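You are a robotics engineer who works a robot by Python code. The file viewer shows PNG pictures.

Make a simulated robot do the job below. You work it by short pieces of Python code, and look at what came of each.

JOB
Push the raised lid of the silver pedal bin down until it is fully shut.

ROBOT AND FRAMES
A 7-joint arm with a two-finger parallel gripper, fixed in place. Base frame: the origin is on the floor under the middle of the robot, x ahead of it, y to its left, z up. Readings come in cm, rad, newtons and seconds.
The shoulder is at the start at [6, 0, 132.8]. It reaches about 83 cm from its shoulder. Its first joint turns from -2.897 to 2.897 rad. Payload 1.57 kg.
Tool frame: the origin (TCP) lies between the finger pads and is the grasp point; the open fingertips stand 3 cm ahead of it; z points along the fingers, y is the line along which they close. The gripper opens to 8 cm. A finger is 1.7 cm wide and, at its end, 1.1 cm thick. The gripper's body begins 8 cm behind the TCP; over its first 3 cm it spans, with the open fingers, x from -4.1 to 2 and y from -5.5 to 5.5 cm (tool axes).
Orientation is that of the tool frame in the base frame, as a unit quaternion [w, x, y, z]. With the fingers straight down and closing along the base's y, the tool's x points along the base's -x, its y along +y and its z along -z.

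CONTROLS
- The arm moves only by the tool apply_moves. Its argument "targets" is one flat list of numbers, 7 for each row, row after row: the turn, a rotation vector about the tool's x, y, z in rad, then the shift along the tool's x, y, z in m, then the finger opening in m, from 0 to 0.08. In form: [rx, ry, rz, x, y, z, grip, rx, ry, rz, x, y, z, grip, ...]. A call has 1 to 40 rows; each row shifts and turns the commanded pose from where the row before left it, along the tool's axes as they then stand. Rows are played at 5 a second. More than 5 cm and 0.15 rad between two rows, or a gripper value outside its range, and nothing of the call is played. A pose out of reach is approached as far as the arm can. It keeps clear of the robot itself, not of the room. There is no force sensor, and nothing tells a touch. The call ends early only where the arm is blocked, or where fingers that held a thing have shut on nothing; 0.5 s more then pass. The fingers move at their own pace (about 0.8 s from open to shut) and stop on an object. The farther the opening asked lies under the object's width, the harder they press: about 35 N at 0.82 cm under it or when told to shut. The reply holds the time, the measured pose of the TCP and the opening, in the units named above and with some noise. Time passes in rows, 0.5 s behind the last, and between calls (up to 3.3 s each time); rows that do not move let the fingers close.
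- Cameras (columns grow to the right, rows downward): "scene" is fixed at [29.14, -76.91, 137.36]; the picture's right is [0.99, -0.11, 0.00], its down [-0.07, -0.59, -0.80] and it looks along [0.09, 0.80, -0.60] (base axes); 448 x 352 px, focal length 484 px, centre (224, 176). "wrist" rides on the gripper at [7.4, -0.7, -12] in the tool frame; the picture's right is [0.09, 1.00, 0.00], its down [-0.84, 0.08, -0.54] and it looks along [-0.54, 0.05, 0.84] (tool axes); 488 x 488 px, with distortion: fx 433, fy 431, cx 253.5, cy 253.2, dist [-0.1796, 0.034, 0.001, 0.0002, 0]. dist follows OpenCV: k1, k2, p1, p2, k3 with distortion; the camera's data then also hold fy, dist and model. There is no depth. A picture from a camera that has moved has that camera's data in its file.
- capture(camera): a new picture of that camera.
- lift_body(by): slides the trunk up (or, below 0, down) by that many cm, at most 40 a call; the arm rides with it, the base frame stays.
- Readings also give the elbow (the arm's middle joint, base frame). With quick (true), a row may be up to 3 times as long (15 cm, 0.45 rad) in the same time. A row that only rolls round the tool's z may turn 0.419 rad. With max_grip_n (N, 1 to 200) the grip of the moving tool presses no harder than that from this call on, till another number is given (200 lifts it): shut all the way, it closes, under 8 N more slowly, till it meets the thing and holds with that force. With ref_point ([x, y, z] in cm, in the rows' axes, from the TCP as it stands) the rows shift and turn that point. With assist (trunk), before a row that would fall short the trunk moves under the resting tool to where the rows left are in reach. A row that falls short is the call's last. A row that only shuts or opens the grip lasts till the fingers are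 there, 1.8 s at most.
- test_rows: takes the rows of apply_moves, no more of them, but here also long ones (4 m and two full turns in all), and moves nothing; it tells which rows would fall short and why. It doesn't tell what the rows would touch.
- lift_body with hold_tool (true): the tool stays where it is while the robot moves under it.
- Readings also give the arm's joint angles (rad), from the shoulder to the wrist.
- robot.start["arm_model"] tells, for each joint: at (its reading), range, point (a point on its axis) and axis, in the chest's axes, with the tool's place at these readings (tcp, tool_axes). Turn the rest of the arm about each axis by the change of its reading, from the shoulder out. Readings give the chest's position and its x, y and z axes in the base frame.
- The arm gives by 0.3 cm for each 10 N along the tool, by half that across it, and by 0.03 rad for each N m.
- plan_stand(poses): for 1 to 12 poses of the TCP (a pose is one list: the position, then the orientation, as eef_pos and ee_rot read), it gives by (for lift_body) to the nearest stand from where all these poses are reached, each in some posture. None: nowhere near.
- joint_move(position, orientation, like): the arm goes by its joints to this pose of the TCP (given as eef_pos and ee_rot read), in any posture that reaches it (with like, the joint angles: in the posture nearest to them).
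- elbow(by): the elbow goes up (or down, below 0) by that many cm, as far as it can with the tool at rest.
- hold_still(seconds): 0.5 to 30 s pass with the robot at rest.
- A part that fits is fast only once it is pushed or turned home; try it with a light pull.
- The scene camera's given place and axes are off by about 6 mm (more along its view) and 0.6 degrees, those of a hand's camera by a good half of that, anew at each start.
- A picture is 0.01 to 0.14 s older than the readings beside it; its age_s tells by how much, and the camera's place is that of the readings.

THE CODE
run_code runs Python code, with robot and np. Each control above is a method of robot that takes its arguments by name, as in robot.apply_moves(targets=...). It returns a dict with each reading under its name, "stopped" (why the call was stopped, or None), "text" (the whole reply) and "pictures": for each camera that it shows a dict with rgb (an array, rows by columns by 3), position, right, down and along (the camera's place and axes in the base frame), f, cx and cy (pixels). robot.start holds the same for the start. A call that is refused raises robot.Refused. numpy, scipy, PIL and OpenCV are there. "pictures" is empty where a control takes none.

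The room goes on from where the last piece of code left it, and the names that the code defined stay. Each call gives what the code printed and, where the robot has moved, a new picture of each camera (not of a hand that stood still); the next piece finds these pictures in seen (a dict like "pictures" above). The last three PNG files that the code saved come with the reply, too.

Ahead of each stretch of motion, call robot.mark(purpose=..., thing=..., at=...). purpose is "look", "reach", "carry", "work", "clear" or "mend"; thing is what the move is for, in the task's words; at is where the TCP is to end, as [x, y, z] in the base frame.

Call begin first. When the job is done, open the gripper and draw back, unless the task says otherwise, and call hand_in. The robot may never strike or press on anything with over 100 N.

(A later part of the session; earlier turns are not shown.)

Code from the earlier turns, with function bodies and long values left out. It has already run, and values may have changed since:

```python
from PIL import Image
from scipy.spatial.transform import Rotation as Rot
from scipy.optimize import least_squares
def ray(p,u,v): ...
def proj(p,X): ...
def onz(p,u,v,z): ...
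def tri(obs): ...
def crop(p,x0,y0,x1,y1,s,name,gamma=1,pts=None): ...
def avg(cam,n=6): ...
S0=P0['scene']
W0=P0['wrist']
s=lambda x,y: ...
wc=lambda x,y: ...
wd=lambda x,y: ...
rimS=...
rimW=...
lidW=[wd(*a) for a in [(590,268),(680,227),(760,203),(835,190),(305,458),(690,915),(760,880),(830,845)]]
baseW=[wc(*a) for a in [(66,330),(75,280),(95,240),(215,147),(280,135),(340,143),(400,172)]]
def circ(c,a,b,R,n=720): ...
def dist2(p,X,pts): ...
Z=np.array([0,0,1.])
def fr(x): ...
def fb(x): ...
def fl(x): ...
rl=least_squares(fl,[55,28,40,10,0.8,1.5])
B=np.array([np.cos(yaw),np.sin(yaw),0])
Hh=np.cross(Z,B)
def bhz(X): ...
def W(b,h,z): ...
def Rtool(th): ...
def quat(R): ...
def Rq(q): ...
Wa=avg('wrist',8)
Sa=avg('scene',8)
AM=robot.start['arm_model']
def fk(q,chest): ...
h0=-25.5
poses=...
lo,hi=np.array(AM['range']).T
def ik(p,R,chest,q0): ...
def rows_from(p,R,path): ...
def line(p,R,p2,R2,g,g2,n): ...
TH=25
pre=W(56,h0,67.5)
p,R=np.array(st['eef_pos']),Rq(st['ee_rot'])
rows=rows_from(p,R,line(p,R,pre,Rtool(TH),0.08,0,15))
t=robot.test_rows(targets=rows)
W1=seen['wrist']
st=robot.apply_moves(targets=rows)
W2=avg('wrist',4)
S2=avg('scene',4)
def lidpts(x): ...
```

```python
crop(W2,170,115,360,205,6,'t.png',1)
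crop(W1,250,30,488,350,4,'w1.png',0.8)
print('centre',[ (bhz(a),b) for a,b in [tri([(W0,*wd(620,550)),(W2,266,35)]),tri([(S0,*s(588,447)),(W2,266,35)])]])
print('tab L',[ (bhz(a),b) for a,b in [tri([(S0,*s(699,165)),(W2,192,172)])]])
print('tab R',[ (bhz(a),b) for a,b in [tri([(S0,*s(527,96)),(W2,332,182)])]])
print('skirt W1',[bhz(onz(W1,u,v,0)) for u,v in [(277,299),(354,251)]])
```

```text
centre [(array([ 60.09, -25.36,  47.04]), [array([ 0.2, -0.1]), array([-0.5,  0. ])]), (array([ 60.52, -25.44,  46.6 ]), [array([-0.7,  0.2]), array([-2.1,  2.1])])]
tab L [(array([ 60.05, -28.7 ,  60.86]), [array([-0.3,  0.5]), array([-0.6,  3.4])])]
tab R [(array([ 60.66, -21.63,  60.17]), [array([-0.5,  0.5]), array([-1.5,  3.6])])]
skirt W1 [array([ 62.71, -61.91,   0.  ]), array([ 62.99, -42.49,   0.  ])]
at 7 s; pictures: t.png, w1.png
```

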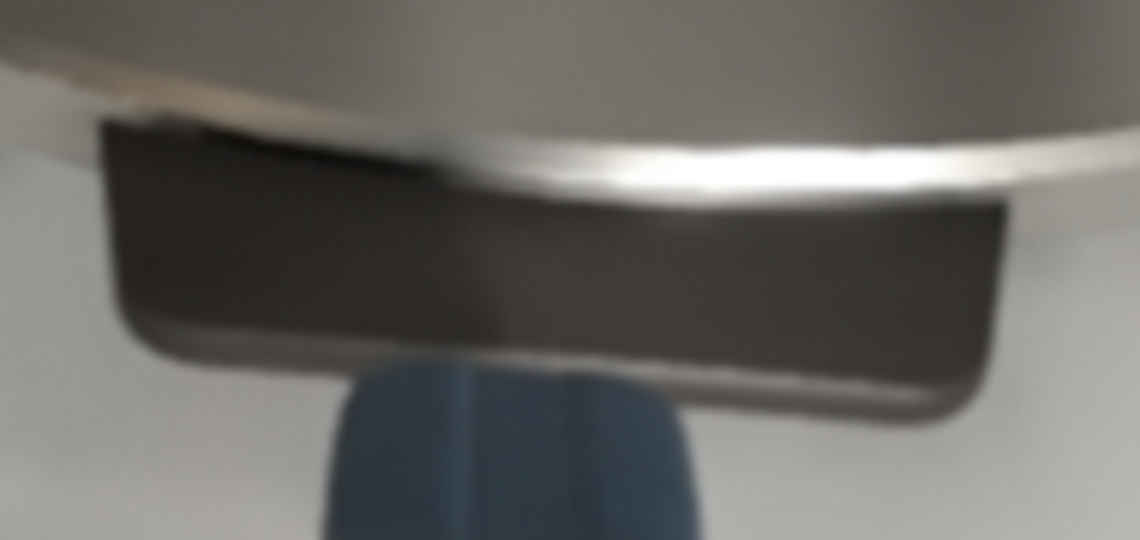

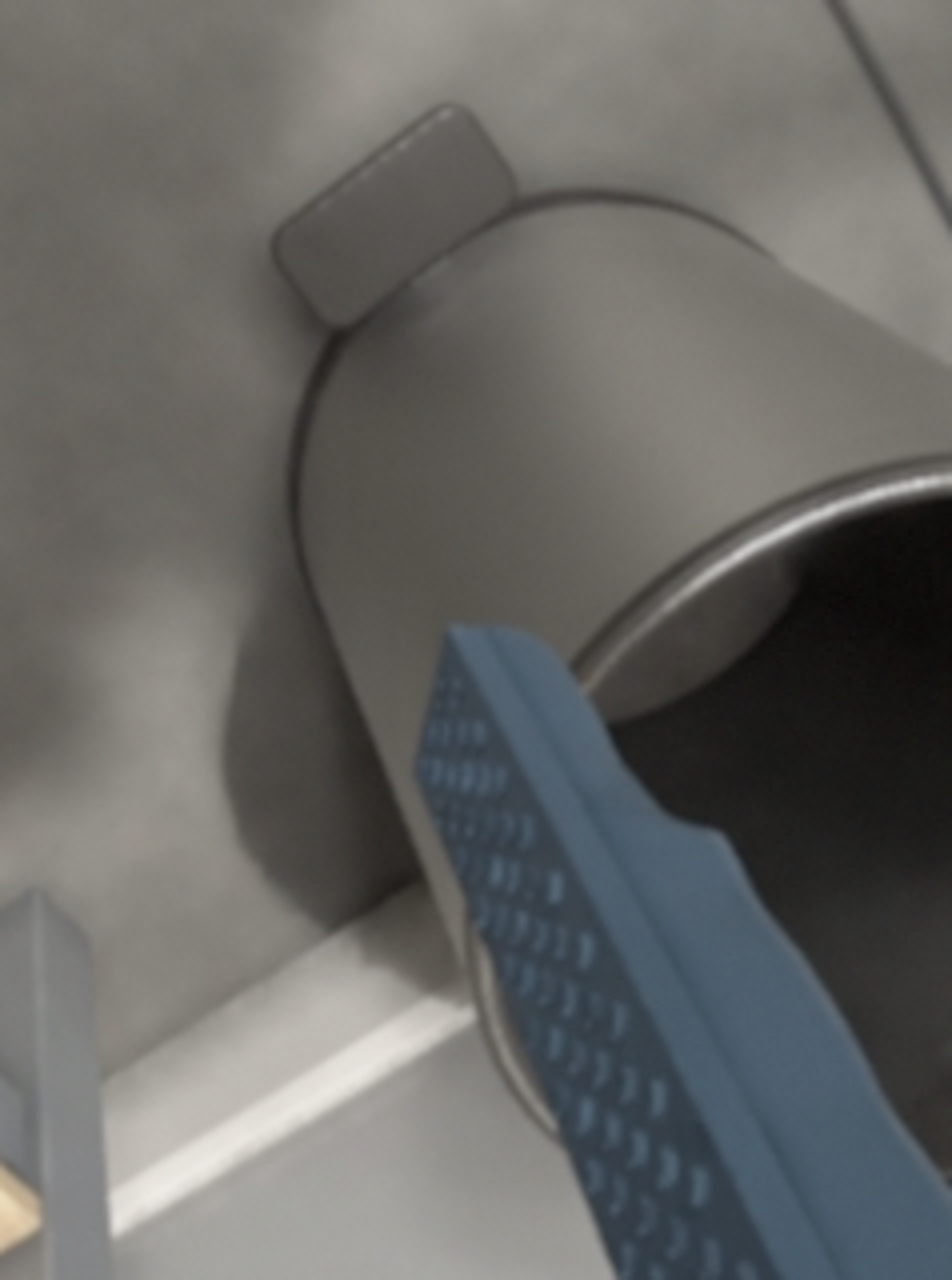

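```python
def adj(p,e):
    q=dict(p);M=np.c_[p['right'],p['down'],p['along']]
    q['position']=p['position']+M@e[:3];M2=M@Rot.from_rotvec(np.radians(e[3:])).as_matrix()
    q['right'],q['down'],q['along']=M2.T;return q
w1=lambda x,y:(250+x/4,30+y/4)
tt=lambda x,y:(170+x/6,115+y/6)
rimW1=[w1(*a) for a in [(590,685),(630,637),(690,587),(760,542),(840,505),(940,480),(482,960),(510,1045),(548,1115)]]
baseW1=[w1(*a) for a in [(292,500),(296,430),(315,370),(520,205),(590,192),(660,200),(730,228),(770,255)]]
lidW2=[(x/2,y/2) for x,y in [(245,2),(195,38),(168,80),(168,125),(205,172),(270,215),(340,243),(830,235),(868,198),(879,155),(860,105),(805,52),(715,3)]]+[tt(*a) for a in [(300,115),(600,146),(850,146),(1100,132)]]
lidS_=[s(*a) for a in [(490,620),(430,562),(370,478),(325,390),(308,310),(320,237),(362,183),(420,158),(480,158),(550,172),(620,201),(700,243),(780,308),(843,392)]]
k0=lambda x,y:(265+x/9,175+y/9);k2=lambda x,y:(120+x/9,190+y/9)
skB={'W0':[k0(50,505),k0(480,205),(454,102.5),(487,77.5)],'W1':[w1(108,1085),w1(320,938)],'S':[k2(0,172),k2(950,745)]}
skM={'W0':[k0(60,655),k0(620,278)],'W1':[w1(112,1202),w1(420,1003)],'S':[k2(0,32),k2(955,605)]}
skT={'W0':[k0(70,742),k0(675,322)],'W1':[w1(116,1243),w1(468,1020)],'S':[k2(30,0),k2(970,560)]}
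Rpre=Rq(st['ee_rot']);ppre=np.array(st['eef_pos'])
names='cb ch H R Rb lb lz lR ang yw wy sb sm wb sz tb tz tw'.split()
x0=[49.2,-25.5,34.2,12,12.3,60.6,46.5,12.4,83.7,45,45.2,62.9,8,64.4,9,60.2,60.8,3.5]
def fun(x):
    v=dict(zip(names,x));eS=x[-12:-6];eW=x[-6:]
    C={'S':adj(S0,eS),'W0':adj(Wa,eW),'W1':adj(W1,eW),'W2':adj(W2,eW)}
    o=list(eS/[.5,.5,.9,.5,.5,.5])+list(eW/.3)
    X=circ(W(v['cb'],v['ch'],v['H']),B,Hh,v['R']);o+=dist2(C['S'],X,rimS)+dist2(C['W0'],X,rimW)+dist2(C['W1'],X,rimW1)
    X=circ(W(v['cb'],v['ch'],0.5),B,Hh,v['Rb']);o+=dist2(C['W0'],X,baseW)+dist2(C['W1'],X,baseW1)
    yw=np.radians(v['yw']);an=np.radians(v['ang']);bk=np.array([np.cos(yw),np.sin(yw),0]);h=np.cross(Z,bk);u=-bk*np.cos(an)+Z*np.sin(an)
    c0=W(v['cb'],v['ch'],0);c=c0+bk*(v['lb']-v['cb'])+Z*v['lz']
    X=circ(c,h,u,v['lR']);o+=dist2(C['S'],X,lidS_)+dist2(C['W0'],X,lidW)+dist2(C['W2'],X,lidW2)
    o+=list(2*(proj(C['S'],c)[0]-s(588,447)))+list(2*(proj(C['W0'],c)[0]-wd(620,550)))+list(proj(C['W2'],c)[0]-[266,35])
    tc=c0+bk*(v['tb']-v['cb'])+Z*v['tz']
    o+=list(proj(C['S'],tc-h*v['tw'])[0]-s(700,168))+list(proj(C['S'],tc+h*v['tw'])[0]-s(522,95))
    o+=list(.6*(proj(C['W2'],tc-h*v['tw'])[0]-tt(115,320)))+list(.6*(proj(C['W2'],tc+h*v['tw'])[0]-tt(985,395)))
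    wy=np.radians(v['wy']);hw=np.array([-np.sin(wy),np.cos(wy),0])
    for D,b,z in [(skB,v['sb'],0),(skM,v['sb'],v['sm']),(skT,v['wb'],v['sz'])]:
        for k,pts in D.items():
            rng={'S':(0,120),'W0':(-45,40),'W1':(-45,0)}[k]
            o+=dist2(C[k],W(b,h0,z)+np.outer(np.linspace(*rng,200),hw),pts)
    o+=list(.7*(proj(C['S'],ppre+Rpre@[.5,0,3])[0]-[220+598/8,110+466/8]))
    o+=list(.7*(proj(C['S'],np.array([37.78,-8.73-4.7,87.25]))[0]-s(100,280)))
    return np.array(o)
ba=least_squares(fun,np.r_[x0,np.zeros(12)])
sd=np.sqrt(np.diag(np.linalg.inv(ba.jac.T@ba.jac)))
for n,a,b in zip(names,ba.x,sd): print(n,round(a,2),round(b,2))
print(np.round(ba.x[-12:],2),np.sqrt(np.mean(ba.fun**2)),np.round(ba.fun[-34:],1))
eS=ba.x[-12:-6];eW=ba.x[-6:]
# where the fingertip's front edge lies in the tool frame
for cam in (W2,adj(W2,eW)):
    d=Rpre.T@ray(cam,*tt(510,365));o=Rpre.T@(cam['position']-ppre);print(o+d*(0.85-o[0])/d[0])
    d=ray(cam,*tt(550,395));print('tab back edge',bhz(onz(cam,*tt(550,395),ba.x[16])))
```

```text
cb 49.48 0.28
ch -25.35 0.17
H 34.19 0.29
R 11.97 0.07
Rb 12.5 0.11
lb 60.29 0.24
lz 47.14 0.34
lR 12.24 0.12
ang 84.05 0.23
yw 45.5 0.22
wy 45.1 0.25
sb 63.08 0.27
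sm 8.87 0.25
wb 64.69 0.78
sz 9.86 1.03
tb 59.11 0.39
tz 61.6 0.4
tw 3.36 0.09
[ 0.08 -0.46  0.59 -0.16 -0.21 -0.34 -0.08  0.27  0.23  0.18  0.19  0.25] 0.6216545632578773 [-1.  -0.1 -0.3  0.3  0.2  0.1 -0.   0.3  0.1 -0.1 -0.4  0.2  1.2 -0.2
  1.  -1.2 -0.5  0.1 -1.1  0.2  1.3 -0.7  0.5 -0.6  0.1 -0.1  1.1 -1.
  0.8 -0.7 -0.4 -1.   0.4 -1. ]
[ 0.85       -0.02619597  4.39877348]
tab back edge [ 59.2  -25.32  61.6 ]
[ 0.85       -0.04406759  3.74525055]
tab back edge [ 59.55 -25.29  61.6 ]
at 7 s; pictures: none, as the robot has not moved
```

```python
from scipy.interpolate import CubicSpline
h0=-25.35;HB,HZ=61.9,34.8
RT=Rtool(25);CO=np.array([0.85,0,3.0])
def tcp_for(b,z,R=RT): return W(b,h0,z)-R@CO
def arc(a,rr): a=np.radians(a);return HB-rr*np.cos(a),HZ+rr*np.sin(a)
ins=[(57.2,64.45),(58.4,64.35),(59.8,63.9),(60.8,62.9),(61.3,61.5),(61.45,60.1),(61.5,59.0),(61.5,58.4)]
path=[(tcp_for(*a),RT,0) for a in ins]
robot.mark(purpose='reach',thing='raised lid of the silver pedal bin',at=[float(x) for x in path[-1][0]])
st=robot.apply_moves(targets=rows_from(ppre,Rpre,path));print(st['text'],bhz(st['eef_pos']),bhz(path[-1][0]))
Image.fromarray(st['pictures']['wrist']['rgb']).save('in.png')
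cur=path[-1]
if st['stopped'] is None and np.linalg.norm(np.array(st['eef_pos'])-cur[0])<0.5:
    angs=[87.5,85,82,78.5,75,71,67,63,59,55,51,47]
    path=[(tcp_for(*arc(a,np.interp(a,[47,89],[22.6,23.6]))),RT,0) for a in angs]
    robot.mark(purpose='work',thing='raised lid of the silver pedal bin',at=[float(x) for x in path[-1][0]])
    st=robot.apply_moves(targets=rows_from(cur[0],cur[1],path));cur=path[-1];print(st['text'],bhz(st['eef_pos']),bhz(cur[0]))
    crop(st['pictures']['scene'],200,130,340,300,6,'s3.png',0.7)
```

```text
t: 9.4
eef_pos: [60.92, 25.33, 61.29]
ee_rot: [0.2, -0.375, 0.901, 0.084]
grip_width: 0.0
joint angles: [-0.298, 0.696, -0.138, 0.974, 0.253, -1.262, -0.394]
elbow: [26.34, 6.8, 81.73]
joints allow a turn about the tool's z of: [3.665, -2.793]
trunk travel left (down, up): [-40.3, 58.7]
chest position: [0.03, -0.03, 102.88]
chest axes: [[1.0, 0.0, 0.0], [0.0, 1.0, 0.0], [0.0, 0.0, 1.0]] [ 60.9  -25.38  61.29] [ 61.   -25.35  61.48]
Traceback (most recent call last):
  File "code10", line 11, in <module>
    Image.fromarray(st['pictures']['wrist']['rgb']).save('in.png')
                    ~~~~~~~~~~~~~~^^^^^^^^^
KeyError: 'wrist'
at 9 s; pictures: scene, wrist
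```

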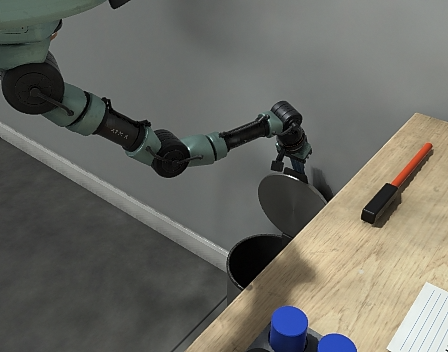

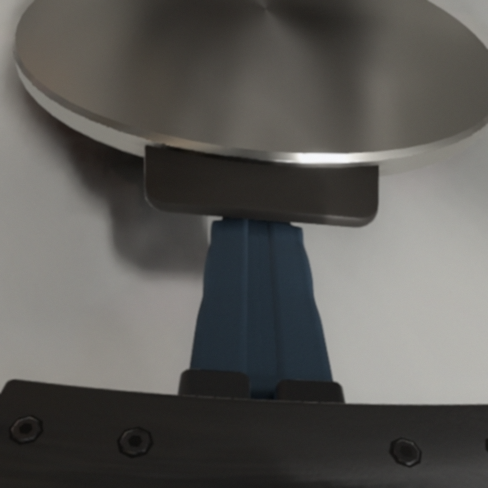

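```python
W3=seen['wrist'];cur=path[-1]
angs=[87.5,85,82,78.5,75,71,67,63,59,55,51,47]
path=[(tcp_for(*arc(a,np.interp(a,[47,89],[22.6,23.6]))),RT,0) for a in angs]
robot.mark(purpose='work',thing='raised lid of the silver pedal bin',at=[float(x) for x in path[-1][0]])
st=robot.apply_moves(targets=rows_from(cur[0],cur[1],path));cur=path[-1];print(st['text'],bhz(st['eef_pos']),bhz(cur[0]))
S4=avg('scene',2)
def lidc(a,n=-0.3,N=60):
    a=np.radians(a);u=-B*np.cos(a)+Z*np.sin(a);nn=B*np.sin(a)+Z*np.cos(a)
    return circ(W(HB,h0,HZ)+12.42*u+n*nn,Hh,u,12.24,N)
rim=circ(W(49.48,h0,34.19),B,Hh,11.97,60)
crop(adj(S4,eS),200,130,340,300,6,'s3.png',0.7,[(rim,(0,255,0)),(lidc(45),(255,0,0))])
```

```text
t: 12.1
eef_pos: [50.32, 14.91, 54.25]
ee_rot: [0.2, -0.376, 0.901, 0.085]
grip_width: 0.0
joint angles: [-0.127, 0.18, -0.099, 1.515, 0.253, -1.325, -0.576]
elbow: [14.3, 1.4, 74.23]
joints allow a turn about the tool's z of: [3.665, -2.443]
trunk travel left (down, up): [-40.3, 58.7]
chest position: [0.03, -0.03, 102.88]
chest axes: [[1.0, 0.0, 0.0], [0.0, 1.0, 0.0], [0.0, 0.0, 1.0]] [ 46.04 -25.2   54.25] [ 45.99 -25.35  54.41]
at 12 s; pictures: scene, wrist, s3.png
```

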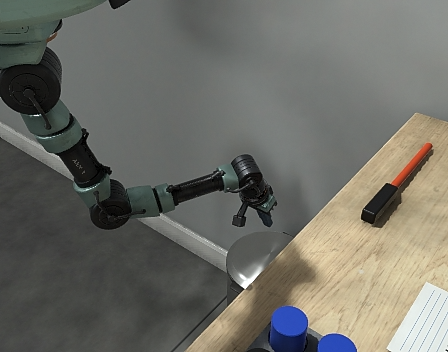

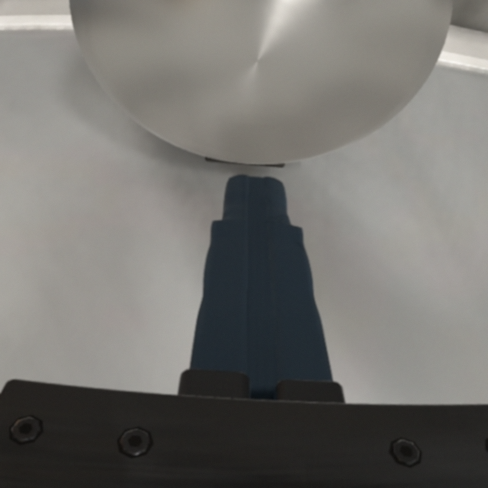

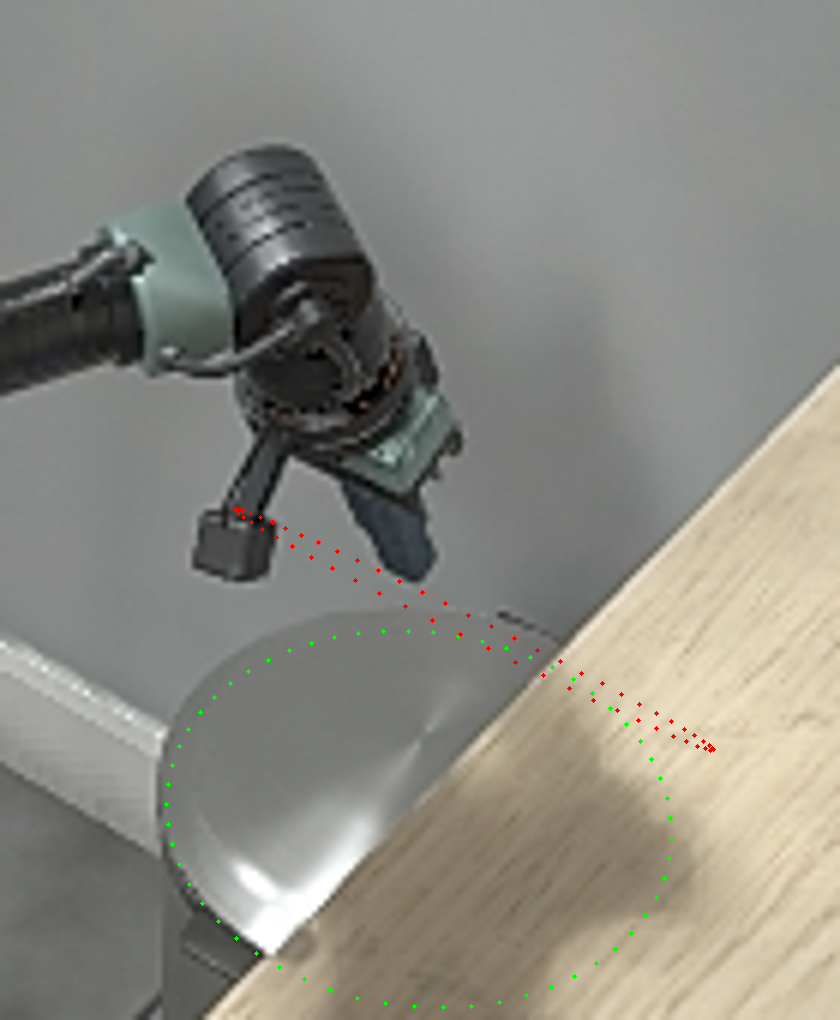

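```python
S5=avg('scene',10);W5=avg('wrist',4)
v=dict(zip(names,ba.x))
def lidpt(a,rr,n,h): 
    a=np.radians(a);return W(HB,h0+h,HZ)+rr*(-B*np.cos(a)+Z*np.sin(a))+n*(B*np.sin(a)+Z*np.cos(a))
a0=np.radians(v['ang']);d=np.array([v['tb']-HB,v['tz']-HZ]);tr=d@[-np.cos(a0),np.sin(a0)];tn=d@[np.sin(a0),np.cos(a0)];print(tr,tn)
CS=adj(S5,eS);CW=adj(W5,eW)
for a in [-2,0,2,4,6]: print(a,proj(CS,lidpt(a,tr,tn,v['tw'])),(proj(CS,lidpt(a,tr,tn,v['tw']))-[220,255])*20)
X,e=tri([(CS,200+421/6,130+740/6),(CW,257.5,62)]);print('top centre',bhz(X),e)
crop(CS,220,255,270,305,20,'a.png',0.6,[(np.array([lidpt(0,rr,tn,v['tw']) for rr in np.linspace(24,tr,5)]+[lidpt(0,tr,tn,hh) for hh in np.linspace(-3,3.3,10)]),(255,0,0)),(lidc(0,-0.3,120),(0,255,0))])
crop(adj(Sa,eS),220,255,270,305,20,'b.png',0.6,[(lidc(0,-0.3,120),(0,255,0))])
crop(CW,0,0,488,244,2,'c.png',1,[(lidc(0,0.7),(255,0,0))])
```

```text
26.9436267737553 2.3917140232646162e-05
-2 [[229.06995231 290.6181838 ]] [[181.39904618 712.36367608]]
0 [[229.06334678 288.3643368 ]] [[181.2669357  667.28673602]]
2 [[229.13210296 286.01598548]] [[182.6420592  620.31970956]]
4 [[229.27707095 283.57593257]] [[185.54141905 571.51865135]]
6 [[229.49894523 281.04725586]] [[189.9789045  520.94511712]]
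top centre [ 49.89 -25.08  38.32] [array([ 0.4, -0.4]), array([ 0.9, -2.1])]
at 12 s; pictures: a.png, b.png, c.png
```

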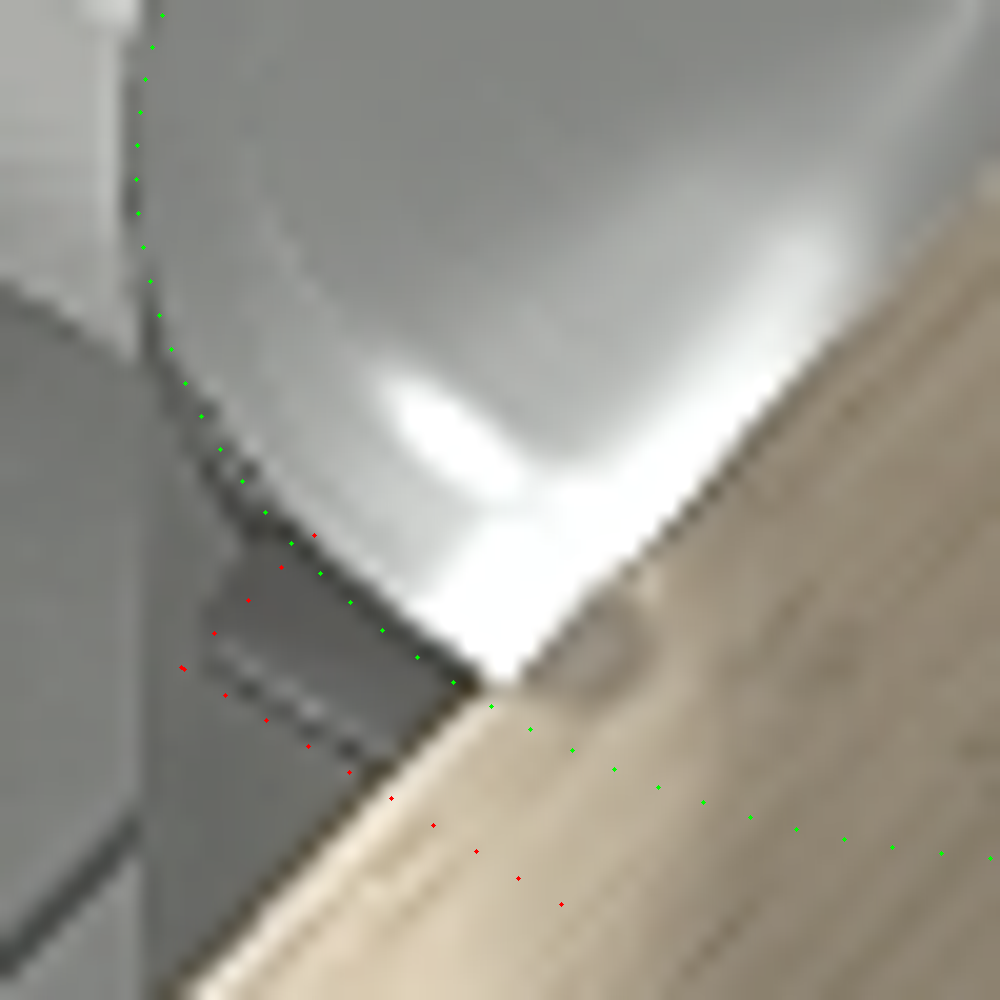

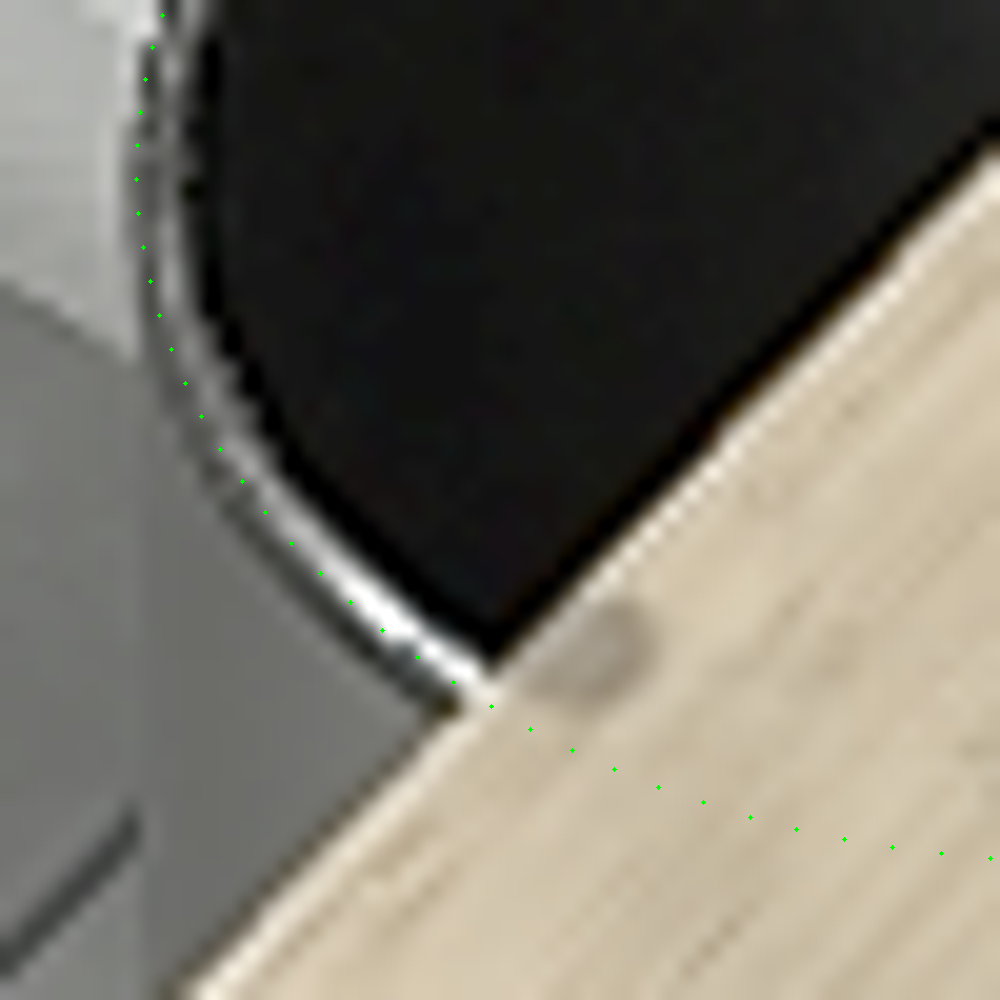

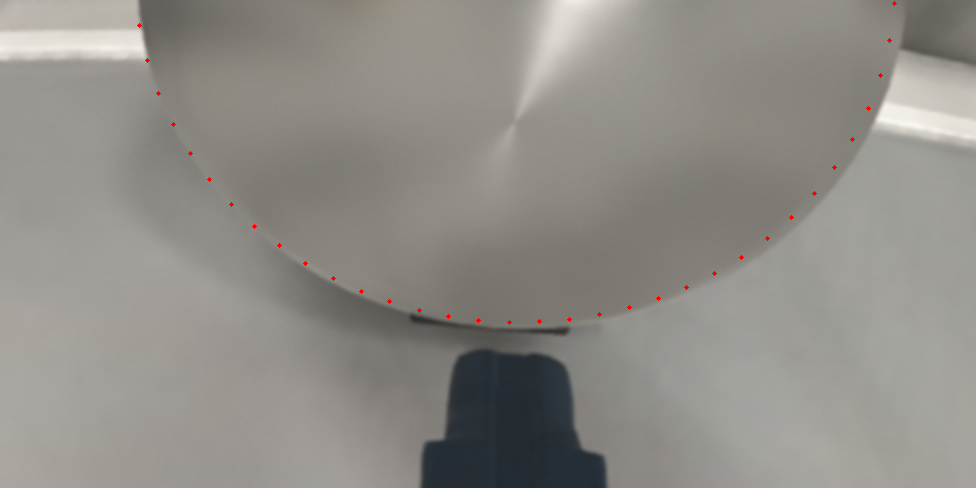

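```python
print('change since the drop',np.abs(S4['rgb'][230:300,225:290].astype(float)-S5['rgb'][230:300,225:290]).mean())
end=W(25,h0,59)
rows=rows_from(cur[0],cur[1],line(cur[0],cur[1],end,Rtool(15),0,0.08,10))
t=robot.test_rows(targets=rows);print(t['text'])
if 'every row is in reach' in t['text']:
    robot.mark(purpose='clear',thing='lid of the silver pedal bin',at=[float(x) for x in end])
    st=robot.apply_moves(targets=rows);print(st['text'])
    W6=avg('wrist',4);S6=avg('scene',4)
    crop(adj(W6,eW),110,20,410,330,4,'e.png',0.8)
    crop(adj(W6,eW),110,20,410,330,3,'f.png',0.8,[(lidc(0,-0.3,60),(0,255,0)),(circ(W(v['cb'],v['ch'],.5),B,Hh,v['Rb'],60),(0,0,255)),(np.array([lidpt(0,tr,tn,hh) for hh in np.linspace(-3.3,3.3,10)]),(255,0,0))])
```

```text
change since the drop 0.4742124542124542
every row is in reach
t: 14.5
eef_pos: [35.48, -0.19, 58.88]
ee_rot: [0.123, -0.381, 0.915, 0.05]
grip_width: 7.99
joint angles: [0.054, -0.218, 0.098, 2.142, 0.237, -1.758, -0.873]
elbow: [2.28, -0.15, 72.77]
joints allow a turn about the tool's z of: [4.014, -2.269]
trunk travel left (down, up): [-40.3, 58.7]
chest position: [0.03, -0.03, 102.88]
chest axes: [[1.0, 0.0, 0.0], [0.0, 1.0, 0.0], [0.0, 0.0, 1.0]]
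at 14 s; pictures: scene, wrist, e.png, f.png
```

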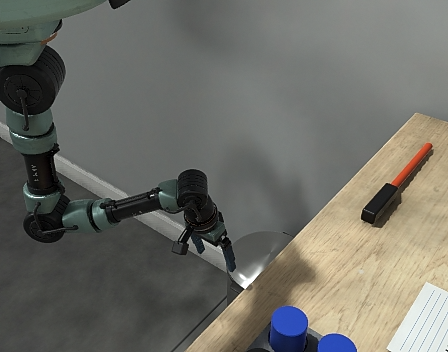

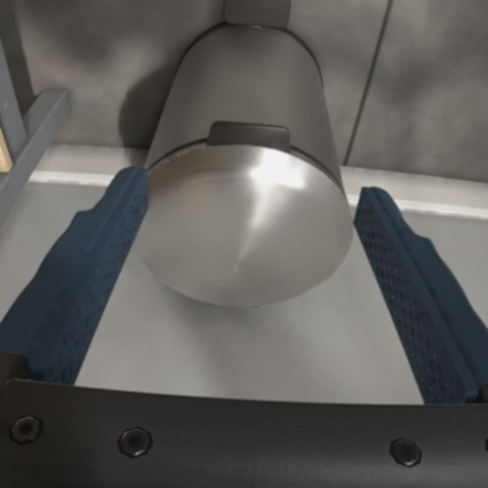

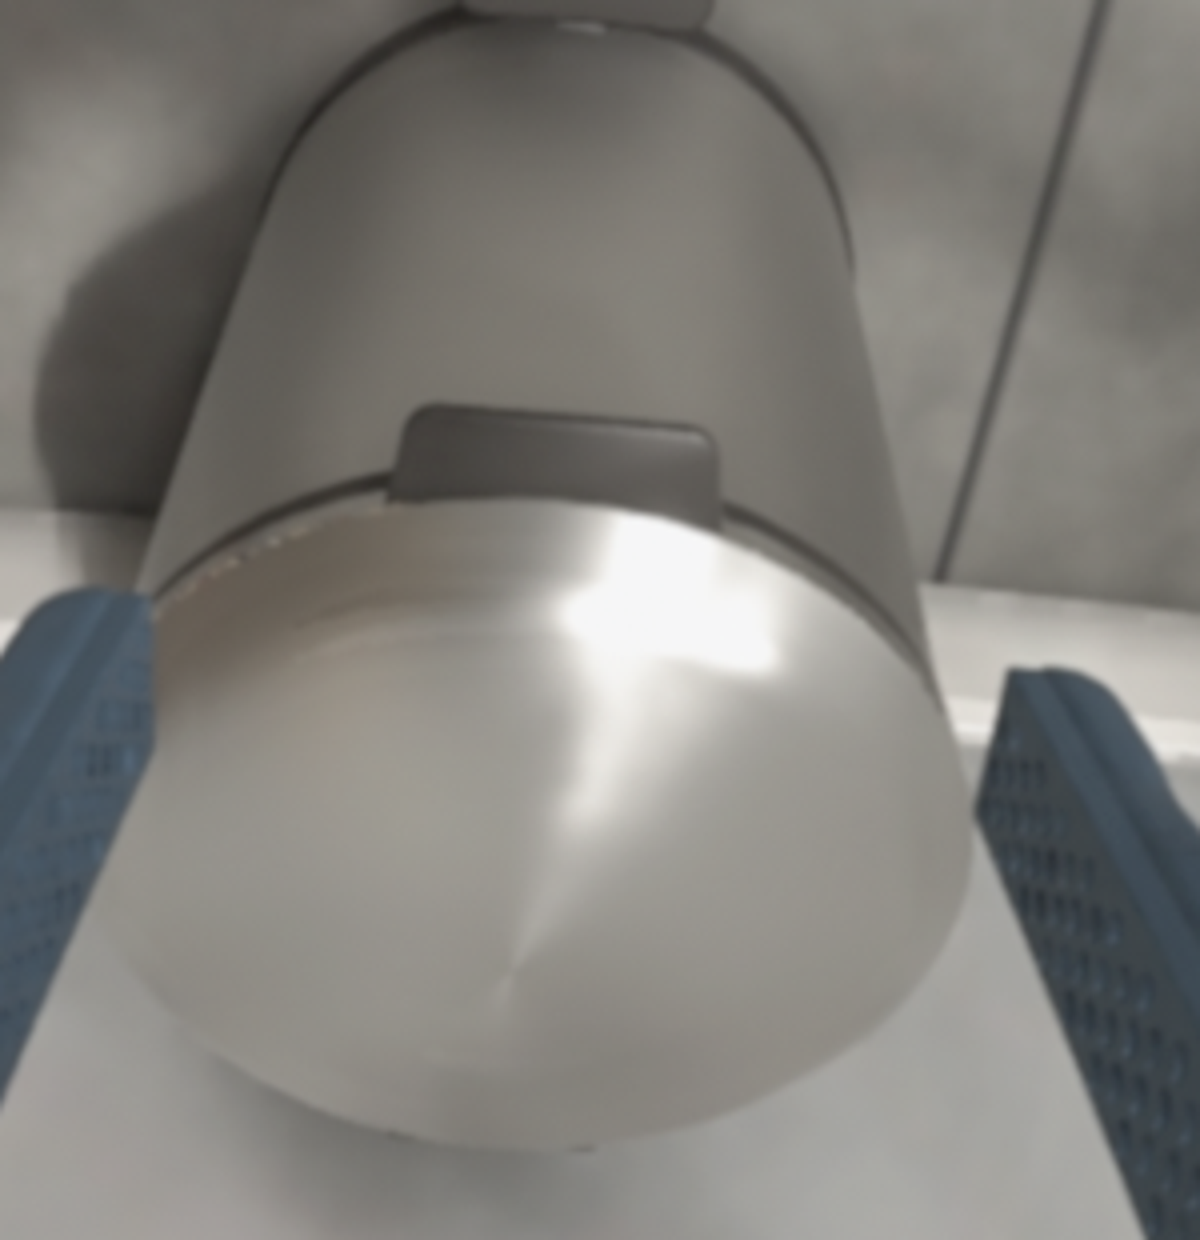

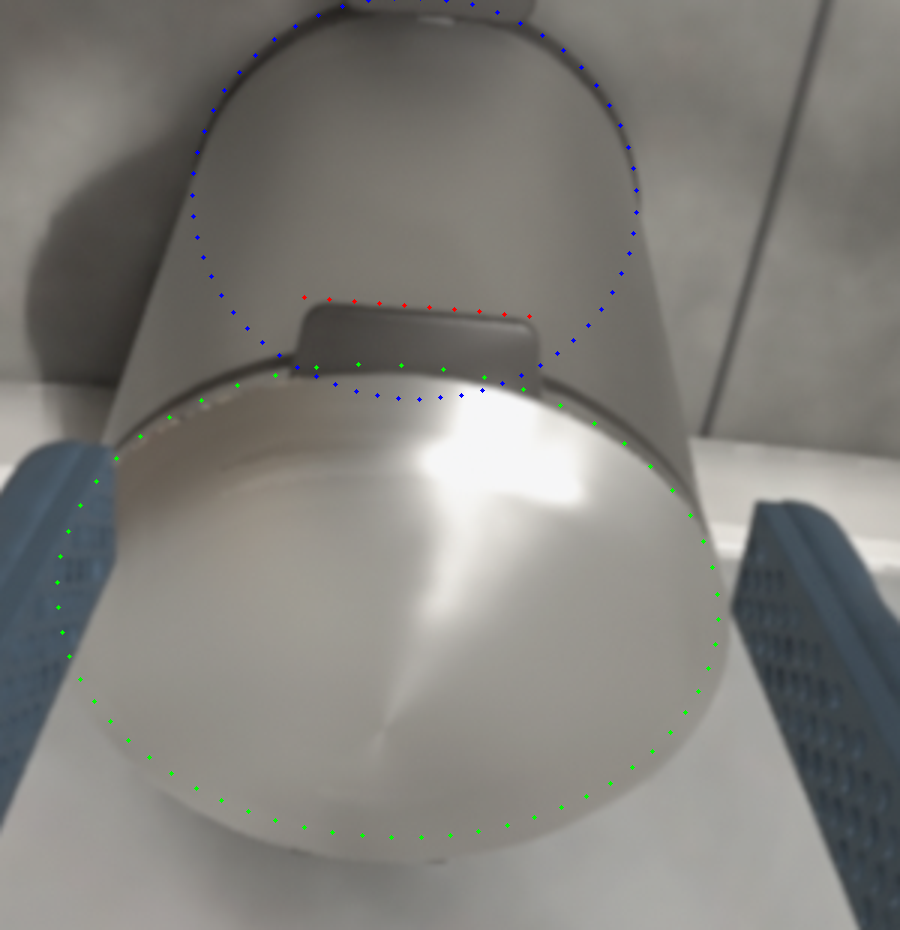

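Request:
hand_in()

```text
Handed in.
```

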